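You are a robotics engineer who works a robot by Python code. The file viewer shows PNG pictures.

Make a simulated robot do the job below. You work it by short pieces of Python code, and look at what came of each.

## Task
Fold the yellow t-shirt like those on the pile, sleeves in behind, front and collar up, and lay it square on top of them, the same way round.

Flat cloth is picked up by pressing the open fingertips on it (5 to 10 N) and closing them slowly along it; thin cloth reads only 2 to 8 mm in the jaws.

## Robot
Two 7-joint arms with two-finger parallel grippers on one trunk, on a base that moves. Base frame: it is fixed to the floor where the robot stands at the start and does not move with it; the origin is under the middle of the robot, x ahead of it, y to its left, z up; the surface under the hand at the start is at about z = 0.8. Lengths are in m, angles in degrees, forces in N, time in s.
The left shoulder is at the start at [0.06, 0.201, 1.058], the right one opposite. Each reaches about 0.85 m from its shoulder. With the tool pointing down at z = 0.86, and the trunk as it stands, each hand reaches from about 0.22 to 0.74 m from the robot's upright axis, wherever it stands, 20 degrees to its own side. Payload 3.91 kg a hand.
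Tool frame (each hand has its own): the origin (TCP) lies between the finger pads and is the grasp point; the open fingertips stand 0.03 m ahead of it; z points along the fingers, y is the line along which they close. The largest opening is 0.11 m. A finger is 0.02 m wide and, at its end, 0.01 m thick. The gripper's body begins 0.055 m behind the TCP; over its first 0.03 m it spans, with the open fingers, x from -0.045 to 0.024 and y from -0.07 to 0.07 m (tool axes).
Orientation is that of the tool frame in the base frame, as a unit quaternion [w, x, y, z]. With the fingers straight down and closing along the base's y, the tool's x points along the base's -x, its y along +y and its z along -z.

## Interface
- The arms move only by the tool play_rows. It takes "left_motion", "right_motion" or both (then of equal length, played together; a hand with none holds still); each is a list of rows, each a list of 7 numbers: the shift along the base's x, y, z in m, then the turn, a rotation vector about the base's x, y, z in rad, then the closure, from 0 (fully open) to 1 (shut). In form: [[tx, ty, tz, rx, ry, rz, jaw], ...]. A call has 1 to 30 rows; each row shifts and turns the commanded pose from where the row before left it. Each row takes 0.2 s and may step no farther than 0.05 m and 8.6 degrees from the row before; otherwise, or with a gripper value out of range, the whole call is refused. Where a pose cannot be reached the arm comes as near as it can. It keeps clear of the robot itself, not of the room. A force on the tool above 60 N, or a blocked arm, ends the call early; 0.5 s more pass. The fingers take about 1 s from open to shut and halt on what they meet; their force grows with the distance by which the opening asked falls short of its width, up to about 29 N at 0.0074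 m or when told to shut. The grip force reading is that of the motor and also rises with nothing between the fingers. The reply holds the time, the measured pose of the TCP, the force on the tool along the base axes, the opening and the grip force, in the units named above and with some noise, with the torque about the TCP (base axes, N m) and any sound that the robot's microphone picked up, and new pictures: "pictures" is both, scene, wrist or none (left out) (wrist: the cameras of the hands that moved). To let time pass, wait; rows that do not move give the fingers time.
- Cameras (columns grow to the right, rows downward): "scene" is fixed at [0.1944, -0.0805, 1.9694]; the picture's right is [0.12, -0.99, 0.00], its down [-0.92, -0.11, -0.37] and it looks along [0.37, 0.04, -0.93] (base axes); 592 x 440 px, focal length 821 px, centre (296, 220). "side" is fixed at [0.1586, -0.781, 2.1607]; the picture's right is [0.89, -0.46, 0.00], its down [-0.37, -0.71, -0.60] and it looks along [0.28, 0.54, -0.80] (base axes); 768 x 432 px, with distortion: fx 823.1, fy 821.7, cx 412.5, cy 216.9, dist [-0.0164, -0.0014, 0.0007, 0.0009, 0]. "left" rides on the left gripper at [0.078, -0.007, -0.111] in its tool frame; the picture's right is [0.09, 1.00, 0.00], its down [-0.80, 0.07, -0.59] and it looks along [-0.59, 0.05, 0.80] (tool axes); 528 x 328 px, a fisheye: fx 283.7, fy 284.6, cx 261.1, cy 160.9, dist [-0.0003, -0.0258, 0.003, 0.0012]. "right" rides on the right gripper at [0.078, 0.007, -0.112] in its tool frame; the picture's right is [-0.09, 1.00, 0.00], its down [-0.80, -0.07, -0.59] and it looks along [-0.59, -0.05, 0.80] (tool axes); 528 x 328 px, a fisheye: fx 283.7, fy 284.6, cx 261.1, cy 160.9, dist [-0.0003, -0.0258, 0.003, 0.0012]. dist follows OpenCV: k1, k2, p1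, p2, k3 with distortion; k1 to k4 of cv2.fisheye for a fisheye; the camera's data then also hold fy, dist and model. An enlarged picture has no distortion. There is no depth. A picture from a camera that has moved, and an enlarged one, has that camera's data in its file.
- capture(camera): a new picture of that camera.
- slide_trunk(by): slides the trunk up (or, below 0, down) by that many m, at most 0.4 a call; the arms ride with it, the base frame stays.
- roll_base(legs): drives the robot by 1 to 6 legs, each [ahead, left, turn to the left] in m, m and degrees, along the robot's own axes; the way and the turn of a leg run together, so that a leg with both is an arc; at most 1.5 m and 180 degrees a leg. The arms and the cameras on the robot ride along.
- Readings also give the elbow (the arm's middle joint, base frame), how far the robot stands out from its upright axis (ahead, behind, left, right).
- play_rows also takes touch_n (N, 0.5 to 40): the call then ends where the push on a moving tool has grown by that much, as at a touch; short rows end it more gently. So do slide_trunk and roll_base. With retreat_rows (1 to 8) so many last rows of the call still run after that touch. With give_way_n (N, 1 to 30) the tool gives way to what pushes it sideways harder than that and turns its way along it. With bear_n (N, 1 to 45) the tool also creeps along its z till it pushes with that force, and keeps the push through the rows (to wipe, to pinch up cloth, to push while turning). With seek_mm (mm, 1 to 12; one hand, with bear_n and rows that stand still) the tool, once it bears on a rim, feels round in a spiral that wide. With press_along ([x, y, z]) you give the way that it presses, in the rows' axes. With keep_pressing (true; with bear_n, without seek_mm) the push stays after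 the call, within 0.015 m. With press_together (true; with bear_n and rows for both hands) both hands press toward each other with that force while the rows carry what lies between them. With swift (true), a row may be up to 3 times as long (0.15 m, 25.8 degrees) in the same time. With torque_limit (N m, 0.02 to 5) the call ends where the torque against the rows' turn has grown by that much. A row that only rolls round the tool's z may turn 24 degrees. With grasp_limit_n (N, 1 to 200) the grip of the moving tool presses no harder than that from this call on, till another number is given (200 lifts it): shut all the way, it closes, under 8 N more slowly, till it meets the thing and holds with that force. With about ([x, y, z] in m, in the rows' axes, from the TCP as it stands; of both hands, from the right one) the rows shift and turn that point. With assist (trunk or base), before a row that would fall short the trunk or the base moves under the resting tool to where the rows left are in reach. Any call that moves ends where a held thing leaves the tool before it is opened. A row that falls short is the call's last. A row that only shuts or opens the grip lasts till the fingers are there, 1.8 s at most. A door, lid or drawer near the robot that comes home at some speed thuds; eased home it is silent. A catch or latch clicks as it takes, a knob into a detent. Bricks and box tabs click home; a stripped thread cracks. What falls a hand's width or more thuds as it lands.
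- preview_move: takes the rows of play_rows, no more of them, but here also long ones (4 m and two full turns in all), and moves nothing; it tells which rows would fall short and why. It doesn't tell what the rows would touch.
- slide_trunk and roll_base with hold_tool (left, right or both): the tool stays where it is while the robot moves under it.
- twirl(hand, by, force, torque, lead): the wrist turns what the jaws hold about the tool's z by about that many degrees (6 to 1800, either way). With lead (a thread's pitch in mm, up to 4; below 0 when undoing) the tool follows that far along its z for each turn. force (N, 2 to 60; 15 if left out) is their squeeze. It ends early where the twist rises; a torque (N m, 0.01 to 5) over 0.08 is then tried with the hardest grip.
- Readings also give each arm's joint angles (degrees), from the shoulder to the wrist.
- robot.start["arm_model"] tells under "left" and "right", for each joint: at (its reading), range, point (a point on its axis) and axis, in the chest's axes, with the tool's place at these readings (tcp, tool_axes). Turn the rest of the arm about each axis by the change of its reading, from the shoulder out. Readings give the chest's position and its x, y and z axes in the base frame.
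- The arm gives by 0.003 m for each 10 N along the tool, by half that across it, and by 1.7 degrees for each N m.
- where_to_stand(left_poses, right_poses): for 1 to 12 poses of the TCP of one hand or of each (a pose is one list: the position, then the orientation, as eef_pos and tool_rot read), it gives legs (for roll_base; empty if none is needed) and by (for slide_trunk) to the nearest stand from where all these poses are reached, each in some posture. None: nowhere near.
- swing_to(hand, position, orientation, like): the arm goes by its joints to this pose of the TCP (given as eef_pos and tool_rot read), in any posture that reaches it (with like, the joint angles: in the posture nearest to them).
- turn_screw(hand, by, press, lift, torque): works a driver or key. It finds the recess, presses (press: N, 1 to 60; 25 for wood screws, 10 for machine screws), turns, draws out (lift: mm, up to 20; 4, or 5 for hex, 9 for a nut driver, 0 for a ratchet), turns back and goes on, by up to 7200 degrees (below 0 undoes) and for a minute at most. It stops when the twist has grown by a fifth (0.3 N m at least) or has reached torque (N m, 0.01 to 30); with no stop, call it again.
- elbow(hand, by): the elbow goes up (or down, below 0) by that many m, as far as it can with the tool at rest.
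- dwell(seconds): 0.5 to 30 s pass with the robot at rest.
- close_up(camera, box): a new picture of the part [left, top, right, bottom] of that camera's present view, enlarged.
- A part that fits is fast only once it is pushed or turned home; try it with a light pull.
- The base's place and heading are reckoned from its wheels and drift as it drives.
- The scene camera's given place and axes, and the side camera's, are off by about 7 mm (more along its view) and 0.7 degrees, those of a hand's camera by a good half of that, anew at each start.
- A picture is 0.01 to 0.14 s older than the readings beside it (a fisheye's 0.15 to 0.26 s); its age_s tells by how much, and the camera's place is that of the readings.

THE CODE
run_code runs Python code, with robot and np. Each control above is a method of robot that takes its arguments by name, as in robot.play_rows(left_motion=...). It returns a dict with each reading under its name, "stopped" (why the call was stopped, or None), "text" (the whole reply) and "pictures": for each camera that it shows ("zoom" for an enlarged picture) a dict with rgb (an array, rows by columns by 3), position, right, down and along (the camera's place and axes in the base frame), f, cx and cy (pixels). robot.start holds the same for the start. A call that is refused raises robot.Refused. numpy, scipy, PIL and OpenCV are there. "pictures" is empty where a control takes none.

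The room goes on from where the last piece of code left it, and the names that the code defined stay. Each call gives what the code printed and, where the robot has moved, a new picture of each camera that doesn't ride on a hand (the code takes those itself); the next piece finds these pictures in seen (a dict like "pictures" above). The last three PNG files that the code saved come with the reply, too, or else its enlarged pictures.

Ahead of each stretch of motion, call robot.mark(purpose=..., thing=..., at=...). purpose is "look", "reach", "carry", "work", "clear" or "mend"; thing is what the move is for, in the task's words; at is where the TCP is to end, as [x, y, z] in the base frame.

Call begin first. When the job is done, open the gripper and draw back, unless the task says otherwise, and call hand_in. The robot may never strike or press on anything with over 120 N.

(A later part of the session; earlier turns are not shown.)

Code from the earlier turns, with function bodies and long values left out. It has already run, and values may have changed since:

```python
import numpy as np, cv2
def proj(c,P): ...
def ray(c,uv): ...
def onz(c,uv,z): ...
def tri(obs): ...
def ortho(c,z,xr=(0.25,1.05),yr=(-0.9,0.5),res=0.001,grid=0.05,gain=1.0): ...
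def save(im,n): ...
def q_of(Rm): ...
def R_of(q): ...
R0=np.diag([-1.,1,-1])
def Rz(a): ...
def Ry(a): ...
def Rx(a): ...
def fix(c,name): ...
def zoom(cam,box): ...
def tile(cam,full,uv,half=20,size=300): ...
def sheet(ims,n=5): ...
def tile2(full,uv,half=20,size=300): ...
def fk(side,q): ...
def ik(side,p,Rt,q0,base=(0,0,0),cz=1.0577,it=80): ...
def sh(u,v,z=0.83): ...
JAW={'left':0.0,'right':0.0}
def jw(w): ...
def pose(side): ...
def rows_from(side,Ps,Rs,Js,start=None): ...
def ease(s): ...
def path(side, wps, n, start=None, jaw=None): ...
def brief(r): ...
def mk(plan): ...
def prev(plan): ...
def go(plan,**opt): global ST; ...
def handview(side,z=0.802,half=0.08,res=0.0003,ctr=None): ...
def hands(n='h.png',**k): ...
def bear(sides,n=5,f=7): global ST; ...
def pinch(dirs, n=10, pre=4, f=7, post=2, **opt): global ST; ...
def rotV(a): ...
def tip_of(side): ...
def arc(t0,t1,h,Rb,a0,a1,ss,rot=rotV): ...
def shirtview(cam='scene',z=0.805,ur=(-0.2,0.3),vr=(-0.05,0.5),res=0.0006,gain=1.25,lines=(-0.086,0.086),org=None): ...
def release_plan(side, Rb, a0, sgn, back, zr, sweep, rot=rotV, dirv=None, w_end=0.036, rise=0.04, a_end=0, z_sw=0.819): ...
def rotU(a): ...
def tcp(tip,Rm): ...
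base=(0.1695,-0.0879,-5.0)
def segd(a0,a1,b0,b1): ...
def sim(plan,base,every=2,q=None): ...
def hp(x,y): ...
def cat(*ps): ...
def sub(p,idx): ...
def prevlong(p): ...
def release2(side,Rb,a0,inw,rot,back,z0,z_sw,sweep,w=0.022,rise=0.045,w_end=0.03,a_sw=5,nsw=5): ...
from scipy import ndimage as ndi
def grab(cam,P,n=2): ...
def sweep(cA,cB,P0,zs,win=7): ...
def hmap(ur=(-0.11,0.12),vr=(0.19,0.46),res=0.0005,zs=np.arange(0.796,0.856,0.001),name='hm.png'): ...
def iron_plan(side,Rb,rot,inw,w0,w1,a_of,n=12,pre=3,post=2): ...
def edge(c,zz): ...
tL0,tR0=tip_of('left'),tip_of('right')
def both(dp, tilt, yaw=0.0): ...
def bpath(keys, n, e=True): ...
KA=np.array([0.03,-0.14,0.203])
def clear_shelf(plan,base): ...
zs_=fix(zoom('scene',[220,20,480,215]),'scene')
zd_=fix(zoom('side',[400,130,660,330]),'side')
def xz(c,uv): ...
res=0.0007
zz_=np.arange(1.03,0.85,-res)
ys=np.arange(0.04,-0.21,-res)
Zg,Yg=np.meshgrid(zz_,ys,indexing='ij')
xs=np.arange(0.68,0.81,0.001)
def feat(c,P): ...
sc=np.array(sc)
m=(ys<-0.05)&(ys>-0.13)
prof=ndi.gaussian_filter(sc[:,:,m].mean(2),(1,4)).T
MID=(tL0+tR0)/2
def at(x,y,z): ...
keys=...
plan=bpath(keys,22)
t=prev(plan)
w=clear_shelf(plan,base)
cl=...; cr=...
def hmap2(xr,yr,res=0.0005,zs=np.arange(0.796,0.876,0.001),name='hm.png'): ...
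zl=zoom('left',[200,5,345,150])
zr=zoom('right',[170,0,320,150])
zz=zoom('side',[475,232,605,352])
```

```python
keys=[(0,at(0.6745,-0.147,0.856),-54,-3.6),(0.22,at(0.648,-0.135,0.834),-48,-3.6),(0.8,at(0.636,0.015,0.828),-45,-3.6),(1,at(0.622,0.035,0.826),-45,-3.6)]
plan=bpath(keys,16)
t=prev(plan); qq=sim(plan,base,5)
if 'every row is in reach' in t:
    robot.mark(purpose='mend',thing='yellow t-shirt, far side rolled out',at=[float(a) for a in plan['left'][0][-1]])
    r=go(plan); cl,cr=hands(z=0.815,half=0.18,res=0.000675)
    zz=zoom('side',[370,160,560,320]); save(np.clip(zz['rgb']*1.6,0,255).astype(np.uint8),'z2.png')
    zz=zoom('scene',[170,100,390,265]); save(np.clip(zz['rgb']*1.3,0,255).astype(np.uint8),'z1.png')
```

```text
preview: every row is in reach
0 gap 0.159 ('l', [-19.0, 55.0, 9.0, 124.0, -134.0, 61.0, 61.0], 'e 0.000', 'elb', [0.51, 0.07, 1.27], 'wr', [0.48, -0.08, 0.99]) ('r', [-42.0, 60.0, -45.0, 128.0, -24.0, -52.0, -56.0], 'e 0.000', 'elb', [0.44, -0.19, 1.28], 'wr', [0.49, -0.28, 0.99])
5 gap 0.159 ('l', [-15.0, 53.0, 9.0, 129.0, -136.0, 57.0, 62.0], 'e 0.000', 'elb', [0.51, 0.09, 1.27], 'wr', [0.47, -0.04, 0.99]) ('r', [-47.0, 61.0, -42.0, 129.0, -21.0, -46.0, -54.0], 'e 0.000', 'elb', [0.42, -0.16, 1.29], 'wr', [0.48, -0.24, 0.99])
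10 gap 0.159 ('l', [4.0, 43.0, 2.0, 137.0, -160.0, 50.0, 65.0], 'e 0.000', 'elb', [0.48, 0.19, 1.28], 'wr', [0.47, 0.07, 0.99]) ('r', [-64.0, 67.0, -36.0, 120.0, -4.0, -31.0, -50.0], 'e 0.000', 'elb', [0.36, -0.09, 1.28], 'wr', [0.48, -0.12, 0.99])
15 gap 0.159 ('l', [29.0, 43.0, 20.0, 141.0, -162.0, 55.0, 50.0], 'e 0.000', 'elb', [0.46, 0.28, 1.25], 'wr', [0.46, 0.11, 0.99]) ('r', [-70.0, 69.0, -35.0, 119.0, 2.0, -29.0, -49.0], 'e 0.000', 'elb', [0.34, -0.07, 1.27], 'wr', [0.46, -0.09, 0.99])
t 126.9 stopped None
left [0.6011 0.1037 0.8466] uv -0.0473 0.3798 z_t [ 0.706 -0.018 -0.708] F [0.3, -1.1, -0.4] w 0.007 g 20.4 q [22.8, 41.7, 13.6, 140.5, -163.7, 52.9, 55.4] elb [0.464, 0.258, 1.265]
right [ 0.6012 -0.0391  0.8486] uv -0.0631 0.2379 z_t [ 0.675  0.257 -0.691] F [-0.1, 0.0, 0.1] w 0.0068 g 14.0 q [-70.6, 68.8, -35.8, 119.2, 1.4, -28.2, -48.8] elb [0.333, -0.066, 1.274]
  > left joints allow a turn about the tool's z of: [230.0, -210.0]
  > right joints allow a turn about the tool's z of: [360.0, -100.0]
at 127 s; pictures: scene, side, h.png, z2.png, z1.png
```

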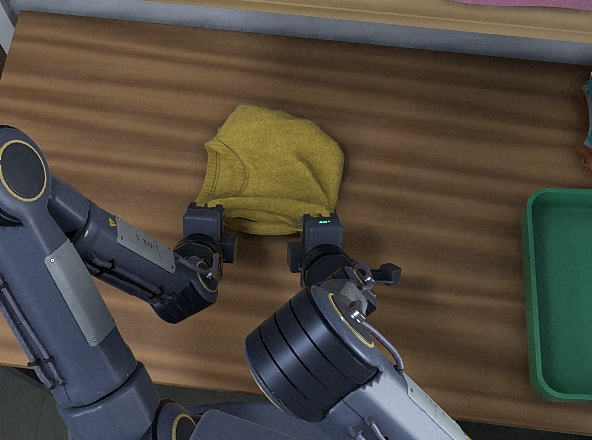

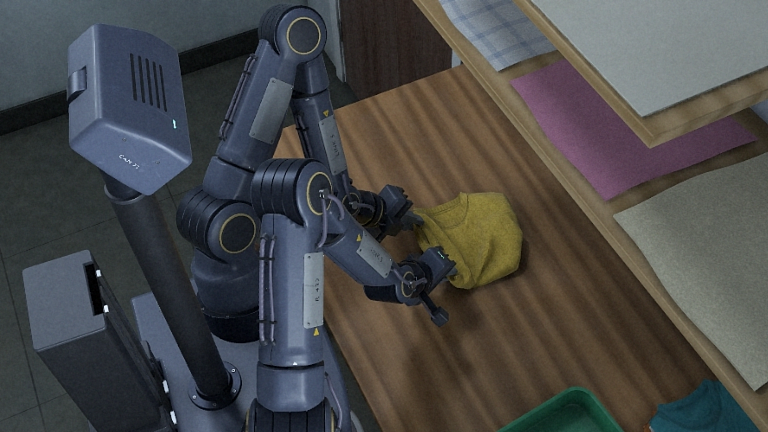

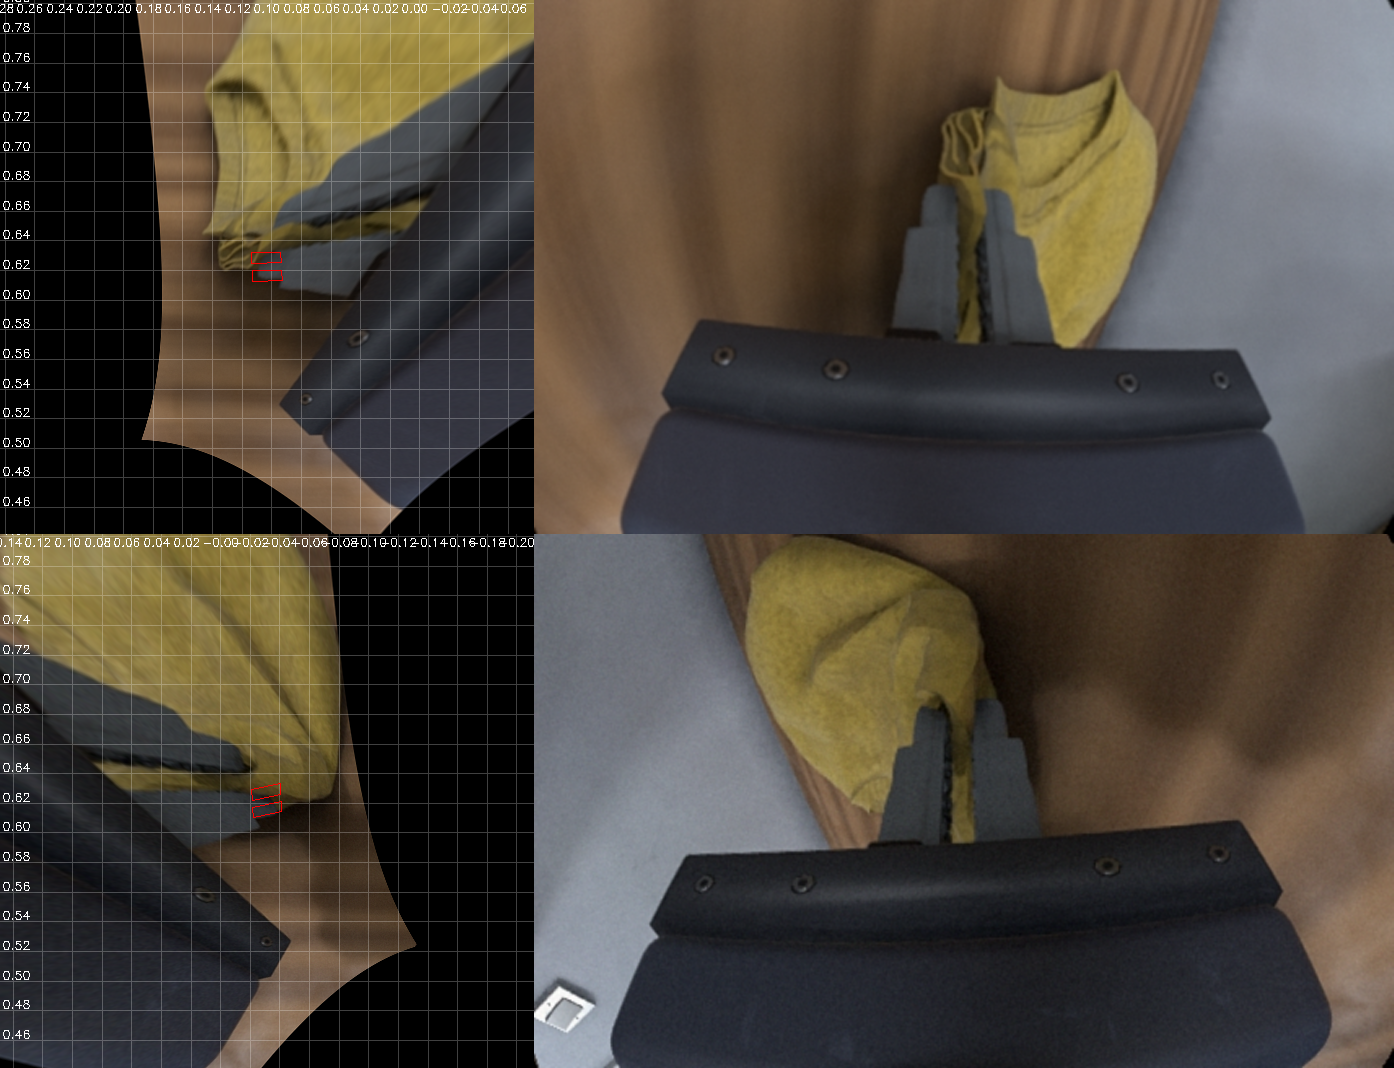

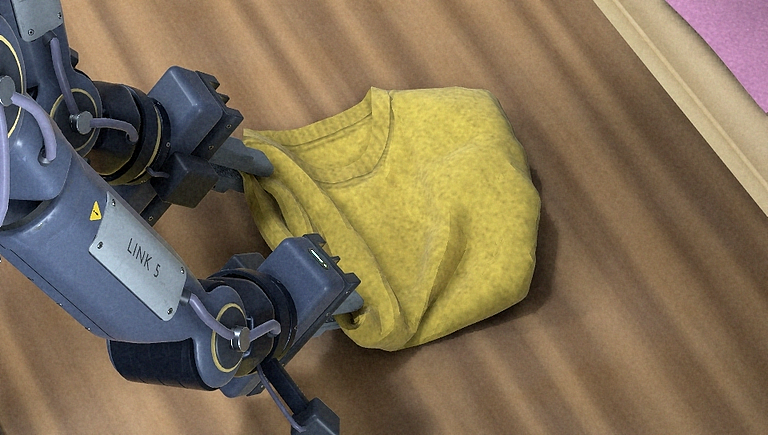

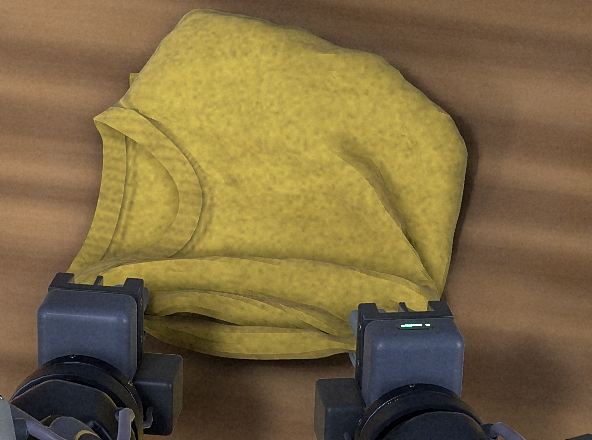

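```python
pL,RmL=pose('left'); pR,RmR=pose('right')
def tiltx(Rm,a): return Ry(a)@Rm
plan={}
for s,p,Rm,dy in (('left',pL,RmL,0.05),('right',pR,RmR,0.0)):
    Ps=[p+[0,0,0.001],p+[0,0,0.003],p+[-0.002,0,0.004],p+[-0.016,0,0.004],p+[-0.032,0,0.006],p+[-0.046,0,0.014],p+[-0.054,dy*0.3,0.032],p+[-0.056,dy*0.7,0.056],p+[-0.054,dy,0.074]]
    Rs=[Rm,Rm,Rm,tiltx(Rm,3),tiltx(Rm,8),tiltx(Rm,14),tiltx(Rm,20),tiltx(Rm,26),tiltx(Rm,30)]
    plan[s]=(np.array(Ps),np.array(Rs),[jw(0.018),jw(0.03)]+[jw(0.032)]*7)
t=prev(plan)
if 'every row is in reach' in t:
    robot.mark(purpose='clear',thing='yellow t-shirt',at=[float(a) for a in plan['left'][0][-1]])
    r=go(plan)
    Z,C=hmap2((0.56,0.87),(-0.11,0.19))
    zz=zoom('side',[390,170,545,305]); save(np.clip(zz['rgb']*1.6,0,255).astype(np.uint8),'z2.png')
    cl,cr=hands(z=0.815,half=0.18,res=0.000675)
```

```text
preview: every row is in reach
t 129.6 stopped None
left [0.5469 0.1541 0.9205] uv -0.0955 0.436 z_t [ 0.254 -0.019 -0.967] F [-0.1, -0.3, -0.4] w 0.0321 g 0.0 q [6.5, 10.5, -4.3, 132.7, -42.6, 23.4, -58.7] elb [0.315, 0.223, 1.367]
right [ 0.5482 -0.0394  0.9219] uv -0.1158 0.2435 z_t [ 0.233  0.254 -0.939] F [0.0, -0.2, -0.1] w 0.0317 g 0.1 q [-50.3, 41.2, -12.3, 113.4, -8.4, 19.4, -52.0] elb [0.356, -0.232, 1.355]
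  > left joints allow a turn about the tool's z of: [120.0, -330.0]
  > right joints allow a turn about the tool's z of: [290.0, -170.0]
at 130 s; pictures: scene, side, hm.png, z2.png, h.png
```

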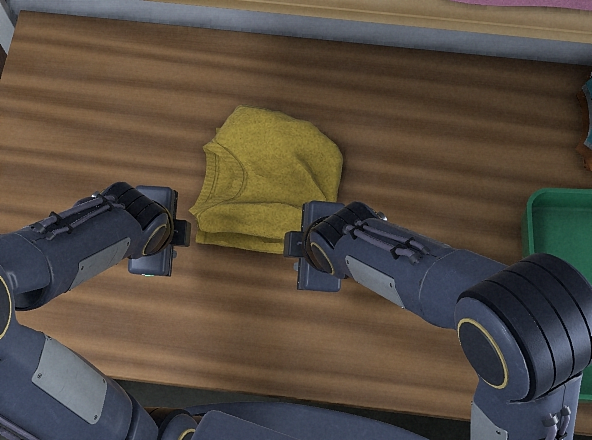

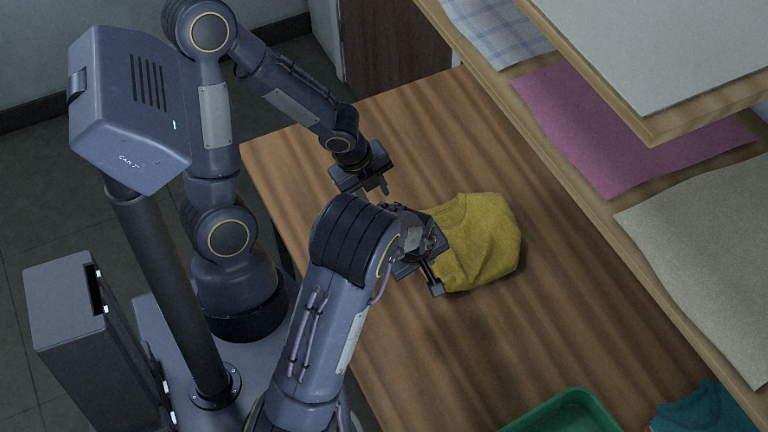

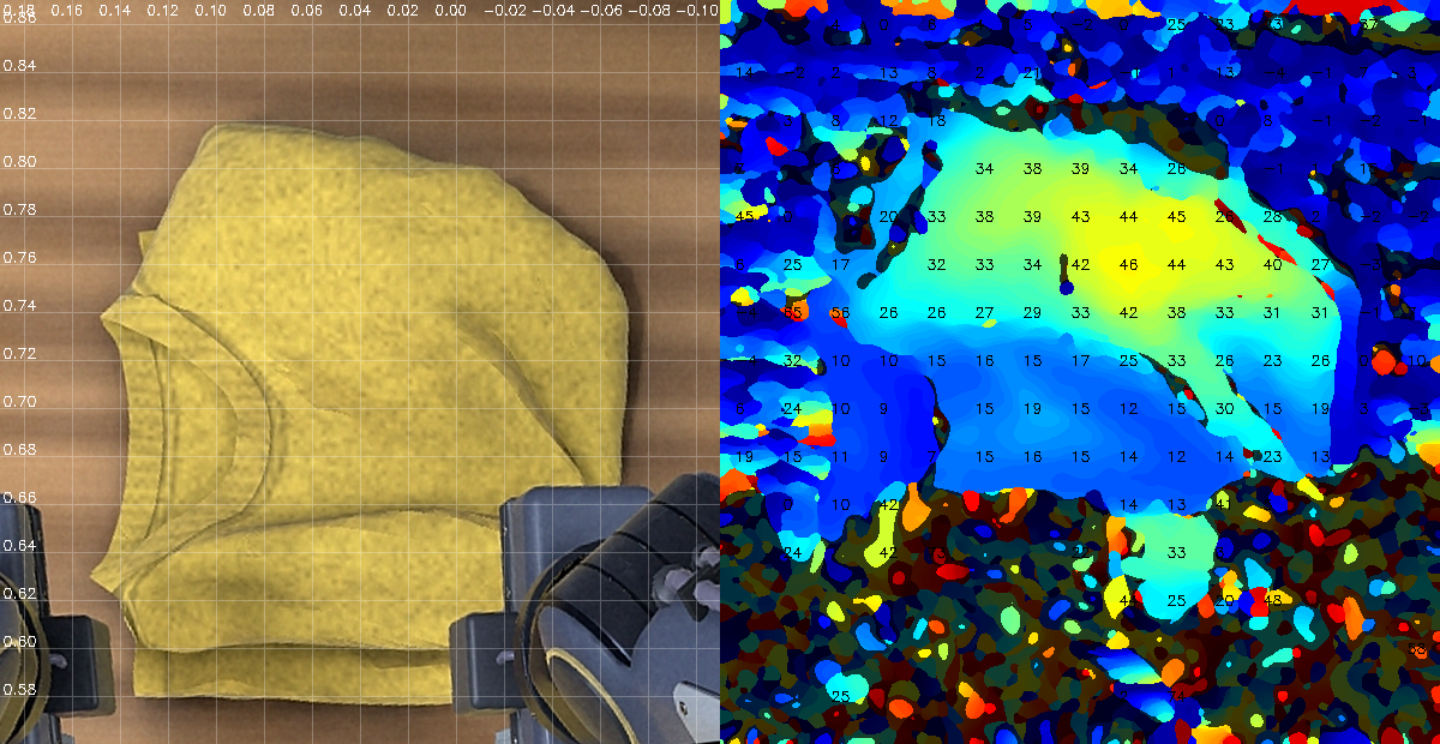

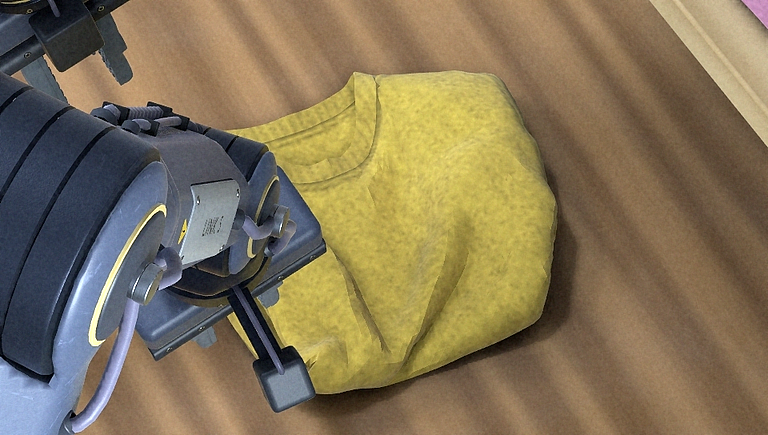

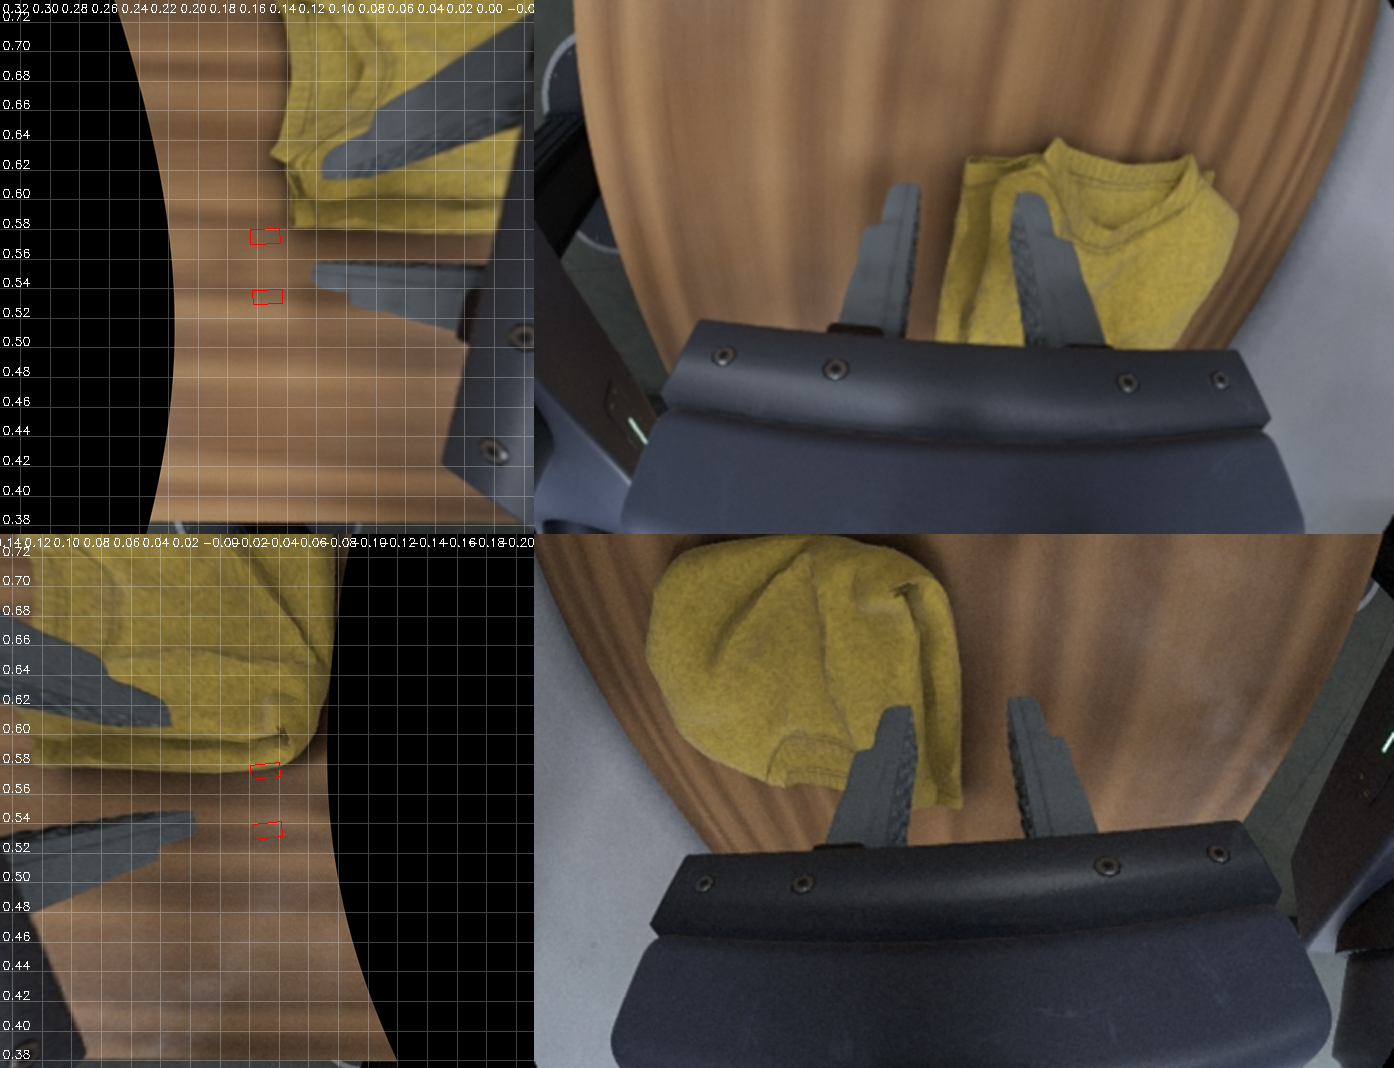

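```python
zl=fix(zoom('left',[255,72,350,150]),'left'); zs_=fix(zoom('scene',[180,185,260,255]),'scene')
a=np.clip(zl['rgb']*1.4,0,255).astype(np.uint8); b=np.clip(zs_['rgb']*1.5,0,255).astype(np.uint8)
save(cv2.resize(a,None,fx=2,fy=2,interpolation=cv2.INTER_CUBIC),'z1.png'); save(cv2.resize(b,None,fx=1.6,fy=1.6,interpolation=cv2.INTER_CUBIC),'z2.png')
zl2=fix(zoom('left',[360,80,445,170]),'left'); save(cv2.resize(np.clip(zl2['rgb']*1.4,0,255).astype(np.uint8),None,fx=1.6,fy=1.6,interpolation=cv2.INTER_CUBIC),'z3.png')
```

```text
at 130 s; pictures: z1.png, z2.png, z3.png
```

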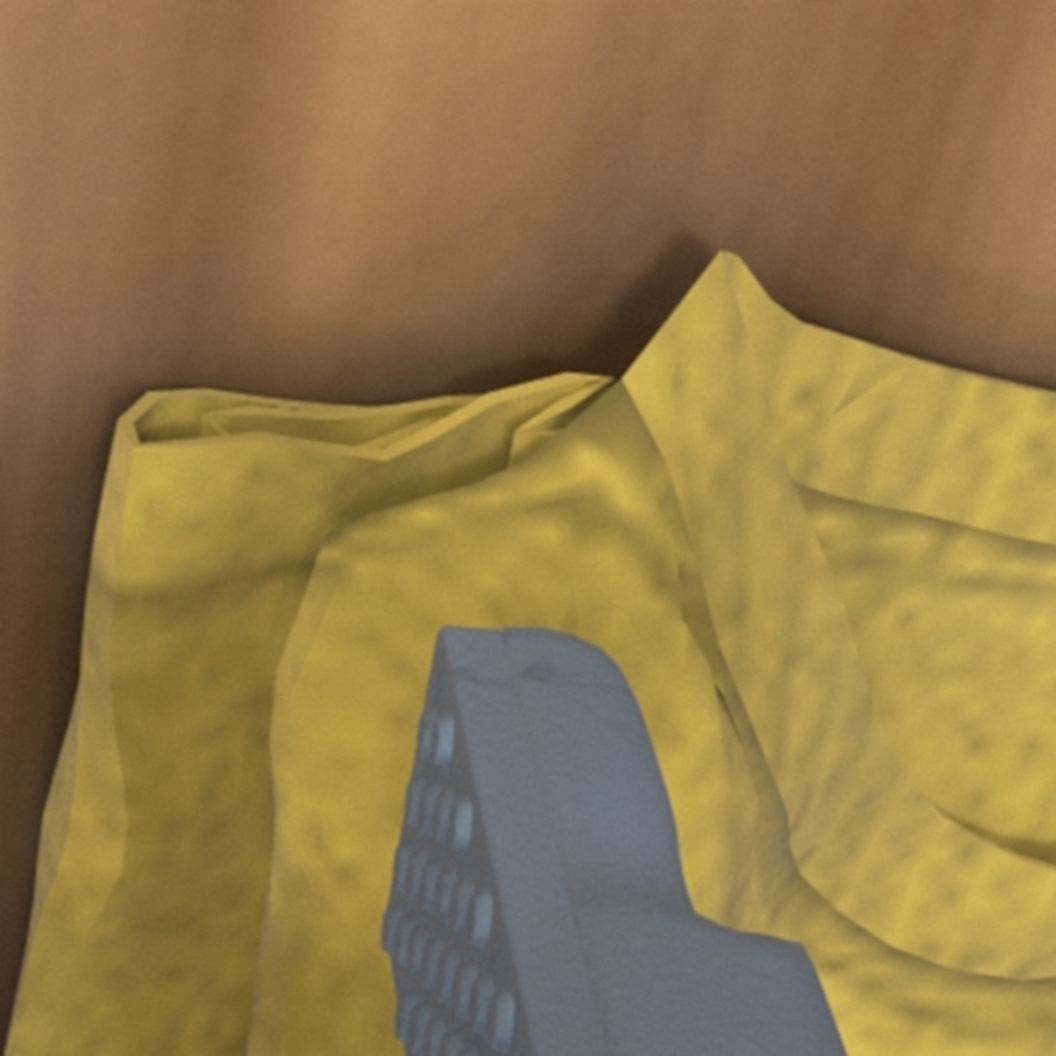

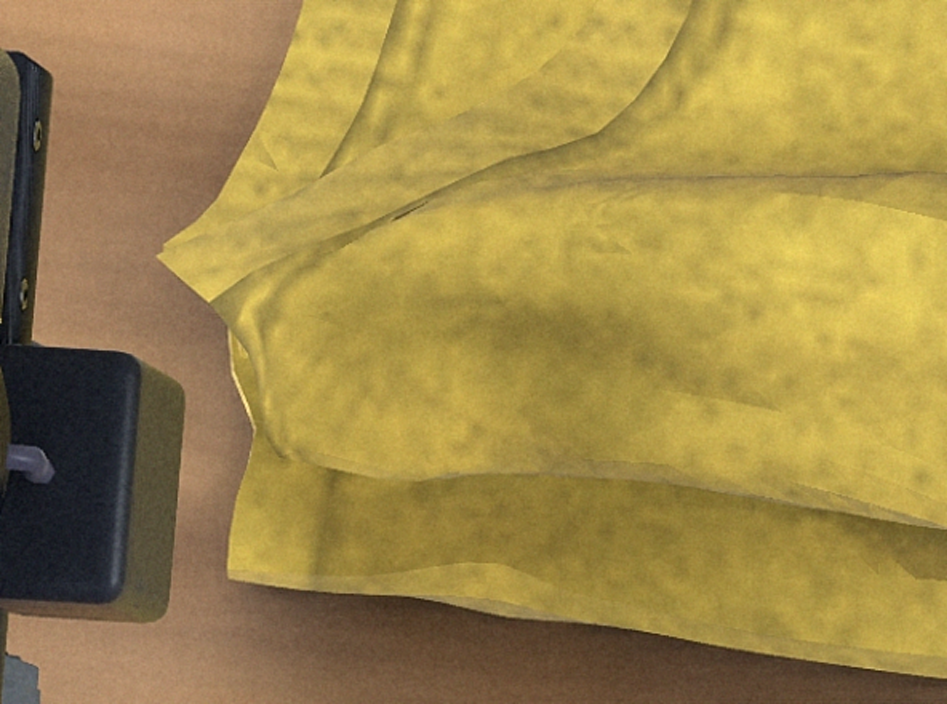

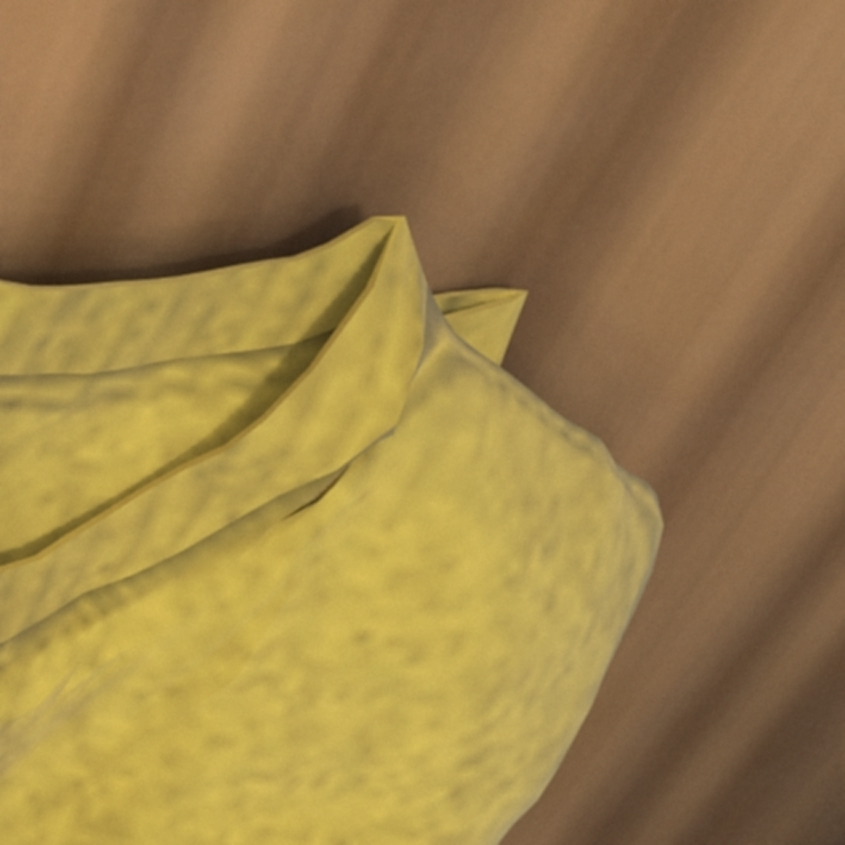

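```python
for n,a,b in [('collar tip',(727,252),(160,258)),('band foot',(625,382),(212,301)),('shoulder corner',(325,545),(290,457)),('hem hump',(570,375),(233,370)),('hem corner',(130,410),(228,578)),('band low',(795,868),(598,133))]:
    p,e=tri([(zl,np.array(a)/2),(zs_,np.array(b)/1.6)]); print(n,p.round(3),e)
RLs=Rz(-12)@Ry(3)@R0; RRs=Ry(-16)@R0
hL=tcp([0.785,0.098,0.862],RLs); hR=tcp([0.622,0.108,0.862],RRs)
pL,RmL=pose('left'); pR,RmR=pose('right')
plan={'left':path('left',[(0.45,[0.69,0.15,0.925],Rz(-52)@Ry(-5)@R0,jw(0.04)),(0.85,hL+[-0.008,0.006,0.012],Rz(-18)@Ry(2)@R0,jw(0.04)),(1,hL,RLs,jw(0.04))],18),
      'right':path('right',[(0.45,[0.565,-0.01,0.925],Ry(-16)@Rz(50)@R0,jw(0.036)),(1,hR,RRs,jw(0.036))],18)}
t=prev(plan); qq=sim(plan,base,4)
ss=ease(np.arange(1,13)/12)
def rotY(a): return Rx(-a)    # a>0: top leans toward +y
unf={'left':arc(np.array([0.785,0.08,0.805]),np.array([0.785,-0.22,0.82]),0.13,RLs,0,-15,ss,rotY),'right':arc(np.array([0.622,0.093,0.815]),np.array([0.622,-0.235,0.825]),0.13,RRs,0,-15,ss,rotY)}
prevlong(cat(plan,unf)); qq=sim(unf,base,4,qq)
```

```text
collar tip [0.63  0.152 0.818] [array([-1.3,  0.1]), array([ 0., -1.])]
band foot [0.623 0.142 0.822] [array([ 1., -0.]), array([0.3, 0.5])]
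shoulder corner [0.6   0.127 0.82 ] [array([0.7, 0.1]), array([0.2, 0.3])]
hem hump [0.618 0.14  0.815] [array([-18.1,   0.9]), array([ -1.4, -12.4])]
hem corner [0.584 0.135 0.811] [array([-3.2, -0.4]), array([ 0.4, -2.4])]
band low [0.658 0.089 0.816] [array([ 3.4, -0.2]), array([0.7, 2.5])]
preview: every row is in reach
0 gap 0.209 ('l', [7.0, 12.0, -4.0, 130.0, -40.0, 25.0, -59.0], 'e 0.000', 'elb', [0.33, 0.22, 1.37], 'wr', [0.51, 0.16, 1.12]) ('r', [-52.0, 42.0, -14.0, 113.0, -8.0, 20.0, -49.0], 'e 0.000', 'elb', [0.35, -0.22, 1.36], 'wr', [0.5, -0.09, 1.12])
4 gap 0.208 ('l', [7.0, 22.0, -2.0, 113.0, -29.0, 36.0, -53.0], 'e 0.000', 'elb', [0.38, 0.22, 1.35], 'wr', [0.59, 0.16, 1.13]) ('r', [-64.0, 46.0, -25.0, 109.0, -2.0, 24.0, -31.0], 'e 0.000', 'elb', [0.33, -0.18, 1.35], 'wr', [0.5, -0.06, 1.12])
8 gap 0.215 ('l', [5.0, 35.0, -4.0, 91.0, -19.0, 51.0, -40.0], 'e 0.000', 'elb', [0.45, 0.2, 1.31], 'wr', [0.69, 0.16, 1.13]) ('r', [-73.0, 56.0, -34.0, 99.0, 7.0, 35.0, -7.0], 'e 0.000', 'elb', [0.31, -0.11, 1.33], 'wr', [0.51, -0.0, 1.12])
12 gap 0.138 ('l', [-2.0, 49.0, -9.0, 71.0, -15.0, 61.0, -16.0], 'e 0.000', 'elb', [0.51, 0.15, 1.27], 'wr', [0.77, 0.11, 1.11]) ('r', [-75.0, 66.0, -38.0, 87.0, 17.0, 41.0, 14.0], 'e 0.000', 'elb', [0.31, -0.07, 1.29], 'wr', [0.53, 0.05, 1.11])
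16 gap 0.089 ('l', [-4.0, 55.0, -12.0, 64.0, -12.0, 64.0, -5.0], 'e 0.000', 'elb', [0.52, 0.13, 1.25], 'wr', [0.8, 0.1, 1.1]) ('r', [-75.0, 76.0, -41.0, 73.0, 23.0, 47.0, 33.0], 'e 0.000', 'elb', [0.32, -0.03, 1.24], 'wr', [0.55, 0.1, 1.09])
17 gap 0.084 ('l', [-4.0, 55.0, -12.0, 63.0, -12.0, 64.0, -4.0], 'e 0.000', 'elb', [0.53, 0.13, 1.25], 'wr', [0.8, 0.1, 1.1]) ('r', [-75.0, 78.0, -41.0, 70.0, 24.0, 48.0, 36.0], 'e 0.000', 'elb', [0.32, -0.03, 1.24], 'wr', [0.56, 0.11, 1.09])
preview: left hand would fall short: row 28, 29, 30 (row 28: joint 4 at its end (1 is at the shoulder); short by 0.036 m and 1.0 degrees; no clear posture reaches the last pose from here; it does with the base 0.071 m ahead and -0.071 to the left; it does with the tool turned by [-25.0, -16.0, -3.0] degrees about the base axes; with assist the robot looks for a place from which the rows are in reach)
0 gap 0.088 ('l', [-5.0, 60.0, -12.0, 63.0, -12.0, 61.0, -1.0], 'e 0.000', 'elb', [0.54, 0.12, 1.23], 'wr', [0.8, 0.07, 1.06]) ('r', [-74.0, 77.0, -40.0, 76.0, 25.0, 42.0, 32.0], 'e 0.000', 'elb', [0.32, -0.03, 1.24], 'wr', [0.56, 0.08, 1.06])
4 gap 0.100 ('l', [-20.0, 60.0, -13.0, 51.0, -14.0, 79.0, 10.0], 'e 0.000', 'elb', [0.52, 0.05, 1.25], 'wr', [0.8, -0.06, 1.17]) ('r', [-71.0, 53.0, -44.0, 95.0, 22.0, 40.0, 19.0], 'e 0.000', 'elb', [0.31, -0.13, 1.34], 'wr', [0.56, -0.05, 1.17])
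8 gap 0.119 ('l', [-27.0, 92.0, -13.0, 4.0, -14.0, 103.0, 18.0], 'e 0.008', 'elb', [0.53, -0.07, 1.1], 'wr', [0.8, -0.23, 1.12]) ('r', [-45.0, 37.0, -36.0, 113.0, 25.0, 24.0, -10.0], 'e 0.000', 'elb', [0.36, -0.26, 1.36], 'wr', [0.56, -0.24, 1.12])
11 gap 0.092 ('l', [-25.0, 112.0, -16.0, 4.0, -15.0, 113.0, 18.0], 'e 0.233', 'elb', [0.51, -0.09, 0.98], 'wr', [0.75, -0.26, 0.89]) ('r', [-18.0, 41.0, -17.0, 116.0, 31.0, 12.0, -30.0], 'e 0.000', 'elb', [0.42, -0.34, 1.32], 'wr', [0.56, -0.29, 1.04])
at 130 s; pictures: scene, side
```

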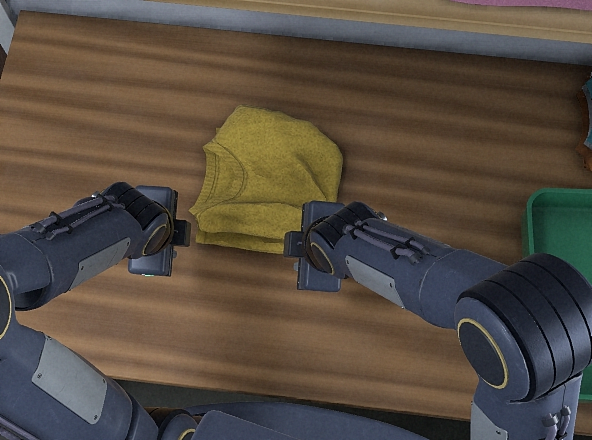

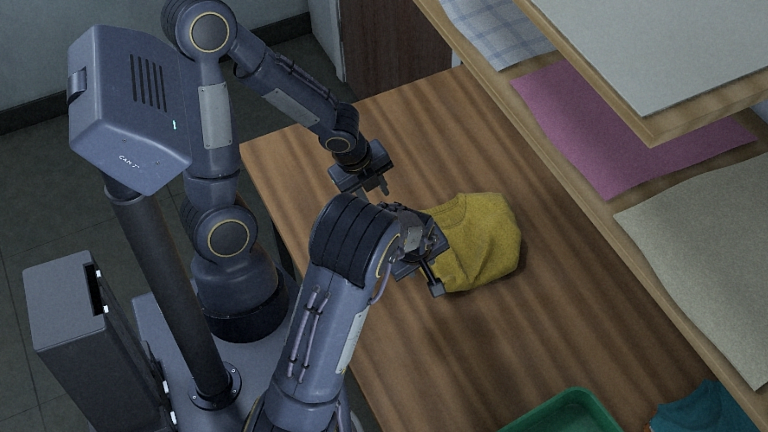

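```python
RLs=Ry(-13)@Rz(-8)@R0; RRs=Ry(-30)@R0
hL=tcp([0.782,0.098,0.858],RLs); hR=tcp([0.622,0.108,0.856],RRs)
plan={'left':path('left',[(0.45,[0.69,0.15,0.925],Ry(-12)@Rz(-50)@R0,jw(0.04)),(0.85,hL+[-0.008,0.006,0.012],Ry(-13)@Rz(-15)@R0,jw(0.04)),(1,hL,RLs,jw(0.04))],18),
      'right':path('right',[(0.45,[0.565,-0.01,0.925],Ry(-22)@Rz(50)@R0,jw(0.036)),(1,hR,RRs,jw(0.036))],18)}
unf={'left':arc(np.array([0.782,0.08,0.815]),np.array([0.782,-0.22,0.825]),0.13,RLs,0,-12,ss,rotY),'right':arc(np.array([0.622,0.093,0.817]),np.array([0.622,-0.235,0.828]),0.13,RRs,0,-12,ss,rotY)}
t=prevlong(cat(plan,unf)); mk(plan); qq=sim(plan,base,9); qq=sim(unf,base,4,qq)
if 'every row is in reach' in t:
    robot.mark(purpose='mend',thing='yellow t-shirt, open the cross fold by the shoulders',at=[float(a) for a in tcp([0.782,0.098,0.815],RLs)])
    r=go(plan); cl,cr=hands(z=0.822,half=0.08,res=0.0003)
```

```text
preview: every row is in reach
0 gap 0.209 ('l', [6.0, 12.0, -4.0, 131.0, -41.0, 24.0, -57.0], 'e 0.000', 'elb', [0.33, 0.22, 1.37], 'wr', [0.51, 0.16, 1.12]) ('r', [-52.0, 42.0, -14.0, 113.0, -8.0, 19.0, -49.0], 'e 0.000', 'elb', [0.35, -0.22, 1.36], 'wr', [0.5, -0.09, 1.11])
9 gap 0.191 ('l', [0.0, 34.0, -8.0, 96.0, -24.0, 38.0, -25.0], 'e 0.000', 'elb', [0.44, 0.19, 1.32], 'wr', [0.68, 0.14, 1.12]) ('r', [-80.0, 59.0, -40.0, 102.0, 10.0, 27.0, -0.0], 'e 0.000', 'elb', [0.28, -0.09, 1.32], 'wr', [0.49, 0.0, 1.11])
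17 gap 0.075 ('l', [-7.0, 47.0, -15.0, 84.0, -16.0, 38.0, 4.0], 'e 0.000', 'elb', [0.49, 0.14, 1.29], 'wr', [0.73, 0.1, 1.09]) ('r', [-86.0, 82.0, -49.0, 80.0, 27.0, 33.0, 39.0], 'e 0.000', 'elb', [0.26, 0.0, 1.22], 'wr', [0.5, 0.11, 1.06])
0 gap 0.080 ('l', [-10.0, 50.0, -16.0, 83.0, -17.0, 35.0, 8.0], 'e 0.000', 'elb', [0.5, 0.12, 1.28], 'wr', [0.73, 0.07, 1.07]) ('r', [-85.0, 81.0, -47.0, 85.0, 28.0, 28.0, 36.0], 'e 0.000', 'elb', [0.27, -0.0, 1.22], 'wr', [0.5, 0.08, 1.04])
4 gap 0.138 ('l', [-27.0, 49.0, -18.0, 74.0, -18.0, 54.0, 19.0], 'e 0.000', 'elb', [0.47, 0.06, 1.31], 'wr', [0.73, -0.05, 1.17]) ('r', [-83.0, 55.0, -50.0, 105.0, 24.0, 23.0, 22.0], 'e 0.000', 'elb', [0.26, -0.1, 1.33], 'wr', [0.5, -0.04, 1.15])
8 gap 0.156 ('l', [-37.0, 70.0, -18.0, 51.0, -18.0, 66.0, 31.0], 'e 0.000', 'elb', [0.49, -0.05, 1.23], 'wr', [0.73, -0.22, 1.13]) ('r', [-48.0, 35.0, -33.0, 124.0, 19.0, 1.0, -3.0], 'e 0.000', 'elb', [0.34, -0.27, 1.37], 'wr', [0.5, -0.22, 1.11])
11 gap 0.165 ('l', [-37.0, 84.0, -18.0, 39.0, -18.0, 67.0, 35.0], 'e 0.000', 'elb', [0.5, -0.09, 1.16], 'wr', [0.73, -0.27, 1.05]) ('r', [-14.0, 41.0, -10.0, 126.0, 8.0, -14.0, -7.0], 'e 0.000', 'elb', [0.42, -0.35, 1.32], 'wr', [0.5, -0.28, 1.03])
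t 134.8 stopped None
left [0.7752 0.0964 0.8872] uv 0.1249 0.3532 z_t [ 0.225  0.002 -0.974] F [-0.1, -0.4, -0.3] w 0.0391 g 0.1 q [0.3, 45.7, -2.6, 83.7, -29.7, 39.9, 13.8] elb [0.491, 0.169, 1.279]
right [0.6066 0.1086 0.8818] uv -0.0412 0.3841 z_t [ 0.5   -0.004 -0.866] F [-0.1, -0.3, 0.0] w 0.0348 g 0.0 q [-85.8, 81.1, -47.9, 80.2, 25.2, 33.2, 40.3] elb [0.258, -0.002, 1.221]
  > left joints allow a turn about the tool's z of: [200.0, 0.0]
  > right joints allow a turn about the tool's z of: [0.0, -270.0]
at 135 s; pictures: scene, side, h.png
```

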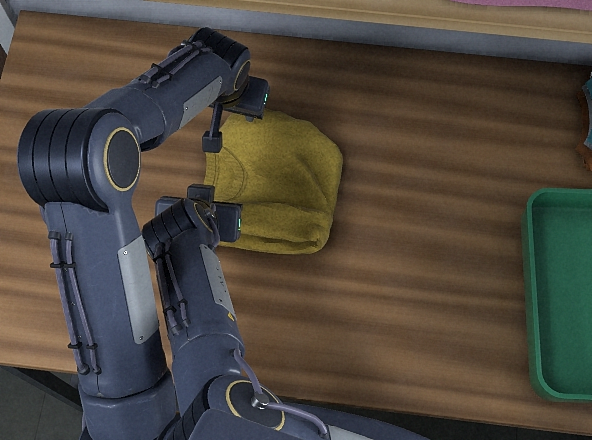

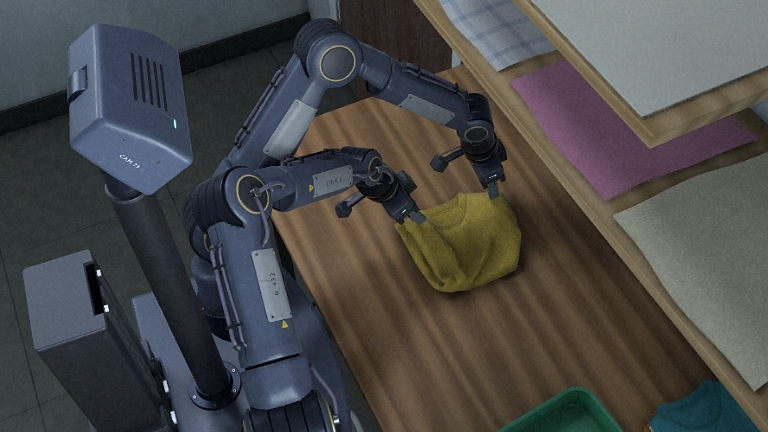

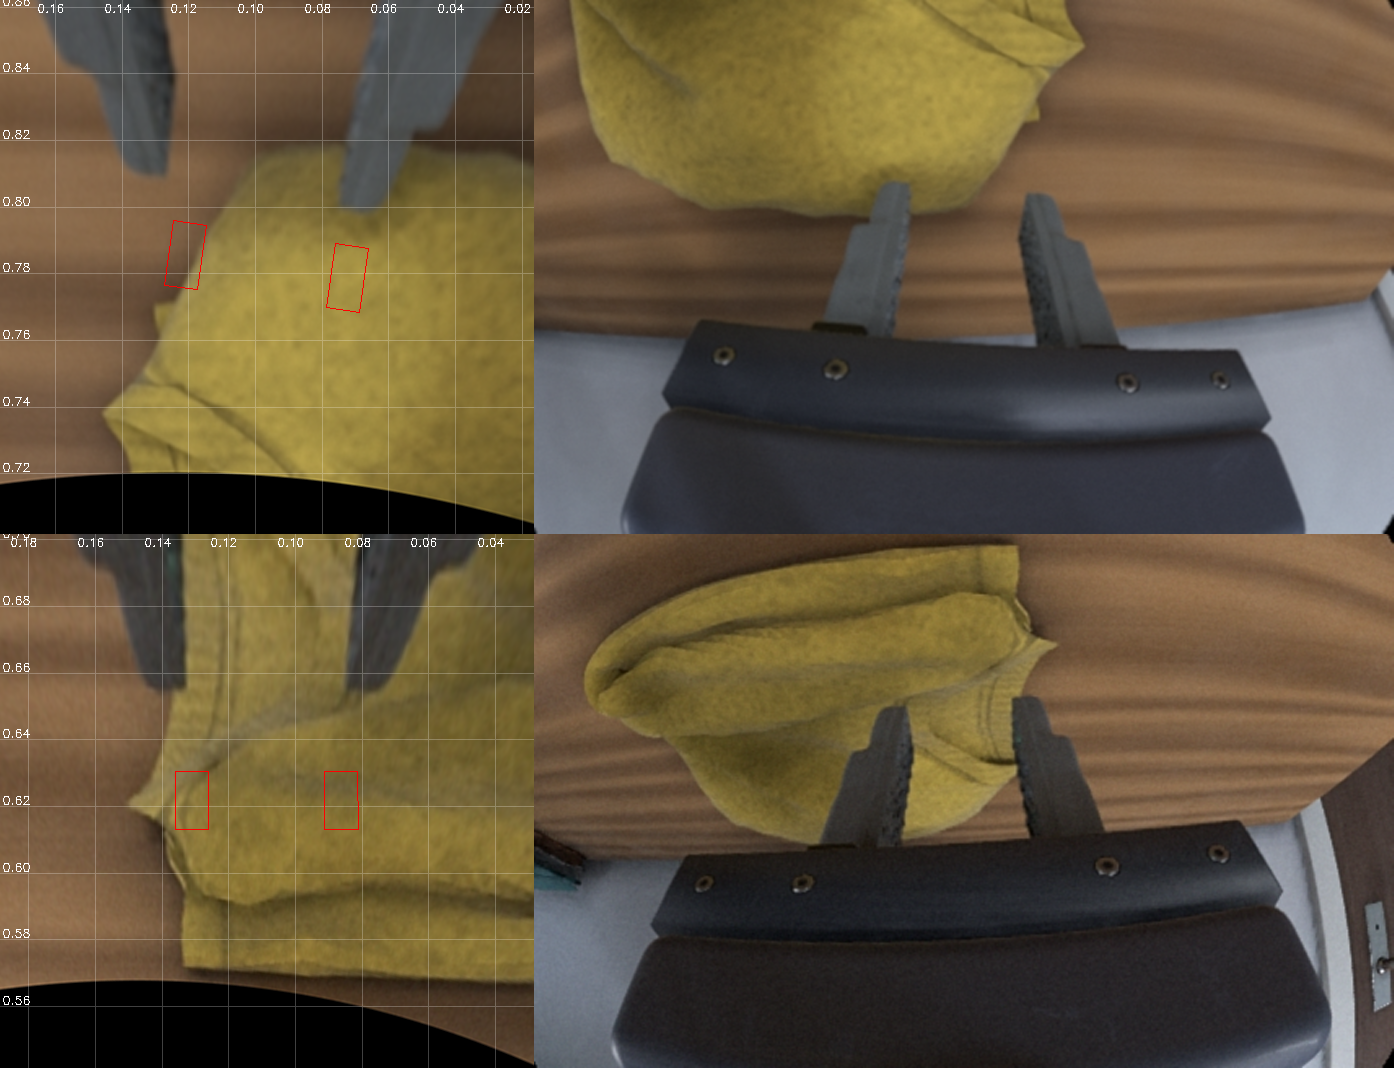

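```python
gL=tcp([0.783,0.096,0.8145],RLs); gR=tcp([0.619,0.106,0.8165],RRs)
p1={'left':path('left',[(1,gL,RLs,JAW['left'])],5),'right':path('right',[(1,gR,RRs,JAW['right'])],5)}
p2={}
for s,g,Rm,d in (('left',gL,RLs,0.016),('right',gR,RRs,0.012)):
    n=7; j0=JAW[s]
    p2[s]=(np.array([g]+[g+[0,-d*k/n,0] for k in range(1,n+1)]+[g+[0,-d,0]]*3),np.array([Rm]*(n+4)),[j0]+[j0+(1-j0)*k/n for k in range(1,n+1)]+[1.0]*3)
plan=cat(p1,p2); t=prev(plan)
if 'every row is in reach' in t:
    r=go(plan); cl,cr=hands('h0.png',z=0.815,half=0.08,res=0.0003)
    if r['stopped'] is None and min(r['left_grip_width'],r['right_grip_width'])>0.0015:
        uL0,uR0=tip_of('left'),tip_of('right')
        ss=ease(np.arange(1,23)/22)
        unf={'left':arc(uL0,np.array([0.782,-0.215,0.826]),0.125,RLs,0,-12,ss,rotY),'right':arc(uR0,np.array([0.619,-0.228,0.828]),0.125,RRs,0,-12,ss,rotY)}
        t=prev(unf)
        if 'every row is in reach' in t:
            r=go(sub(unf,slice(0,6))); cl,cr=hands(z=0.815,half=0.12,res=0.00045)
            zz=zoom('side',[390,160,545,305]); save(np.clip(zz['rgb']*1.6,0,255).astype(np.uint8),'z2.png')
```

```text
preview: every row is in reach
t 138.1 stopped None
left [0.776  0.0798 0.8441] uv 0.1239 0.3366 z_t [ 0.22   0.007 -0.976] F [-0.1, 0.0, 0.0] w 0.0029 g 29.1 q [4.0, 51.4, 3.6, 83.1, -40.1, 38.2, 23.3] elb [0.514, 0.174, 1.249]
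right [0.6034 0.0944 0.843 ] uv -0.046 0.3703 z_t [ 0.504 -0.004 -0.864] F [-0.2, 0.3, 1.1] w 0.0046 g 7.8 q [-85.1, 83.8, -45.6, 83.5, 26.4, 26.8, 39.9] elb [0.263, 0.005, 1.207]
  > left joints allow a turn about the tool's z of: [210.0, -20.0]
  > right joints allow a turn about the tool's z of: [10.0, -270.0]
preview: every row is in reach
t 139.9 stopped None
left [0.7761 0.0302 0.9288] uv 0.1185 0.2873 z_t [ 0.228  0.037 -0.973] F [0.2, -0.4, -0.4] w 0.0027 g 28.7 q [-4.7, 45.7, 4.8, 80.3, -37.9, 49.8, 25.9] elb [0.489, 0.149, 1.286]
right [0.6036 0.0389 0.9268] uv -0.052 0.3152 z_t [ 0.495  0.038 -0.868] F [-0.1, -0.1, -0.3] w 0.0044 g 7.1 q [-84.4, 66.9, -47.1, 95.3, 23.1, 26.1, 32.0] elb [0.26, -0.052, 1.288]
  > left joints allow a turn about the tool's z of: [210.0, -160.0]
  > right joints allow a turn about the tool's z of: [100.0, -270.0]
at 142 s; pictures: scene, side, h0.png, h.png, z2.png
```

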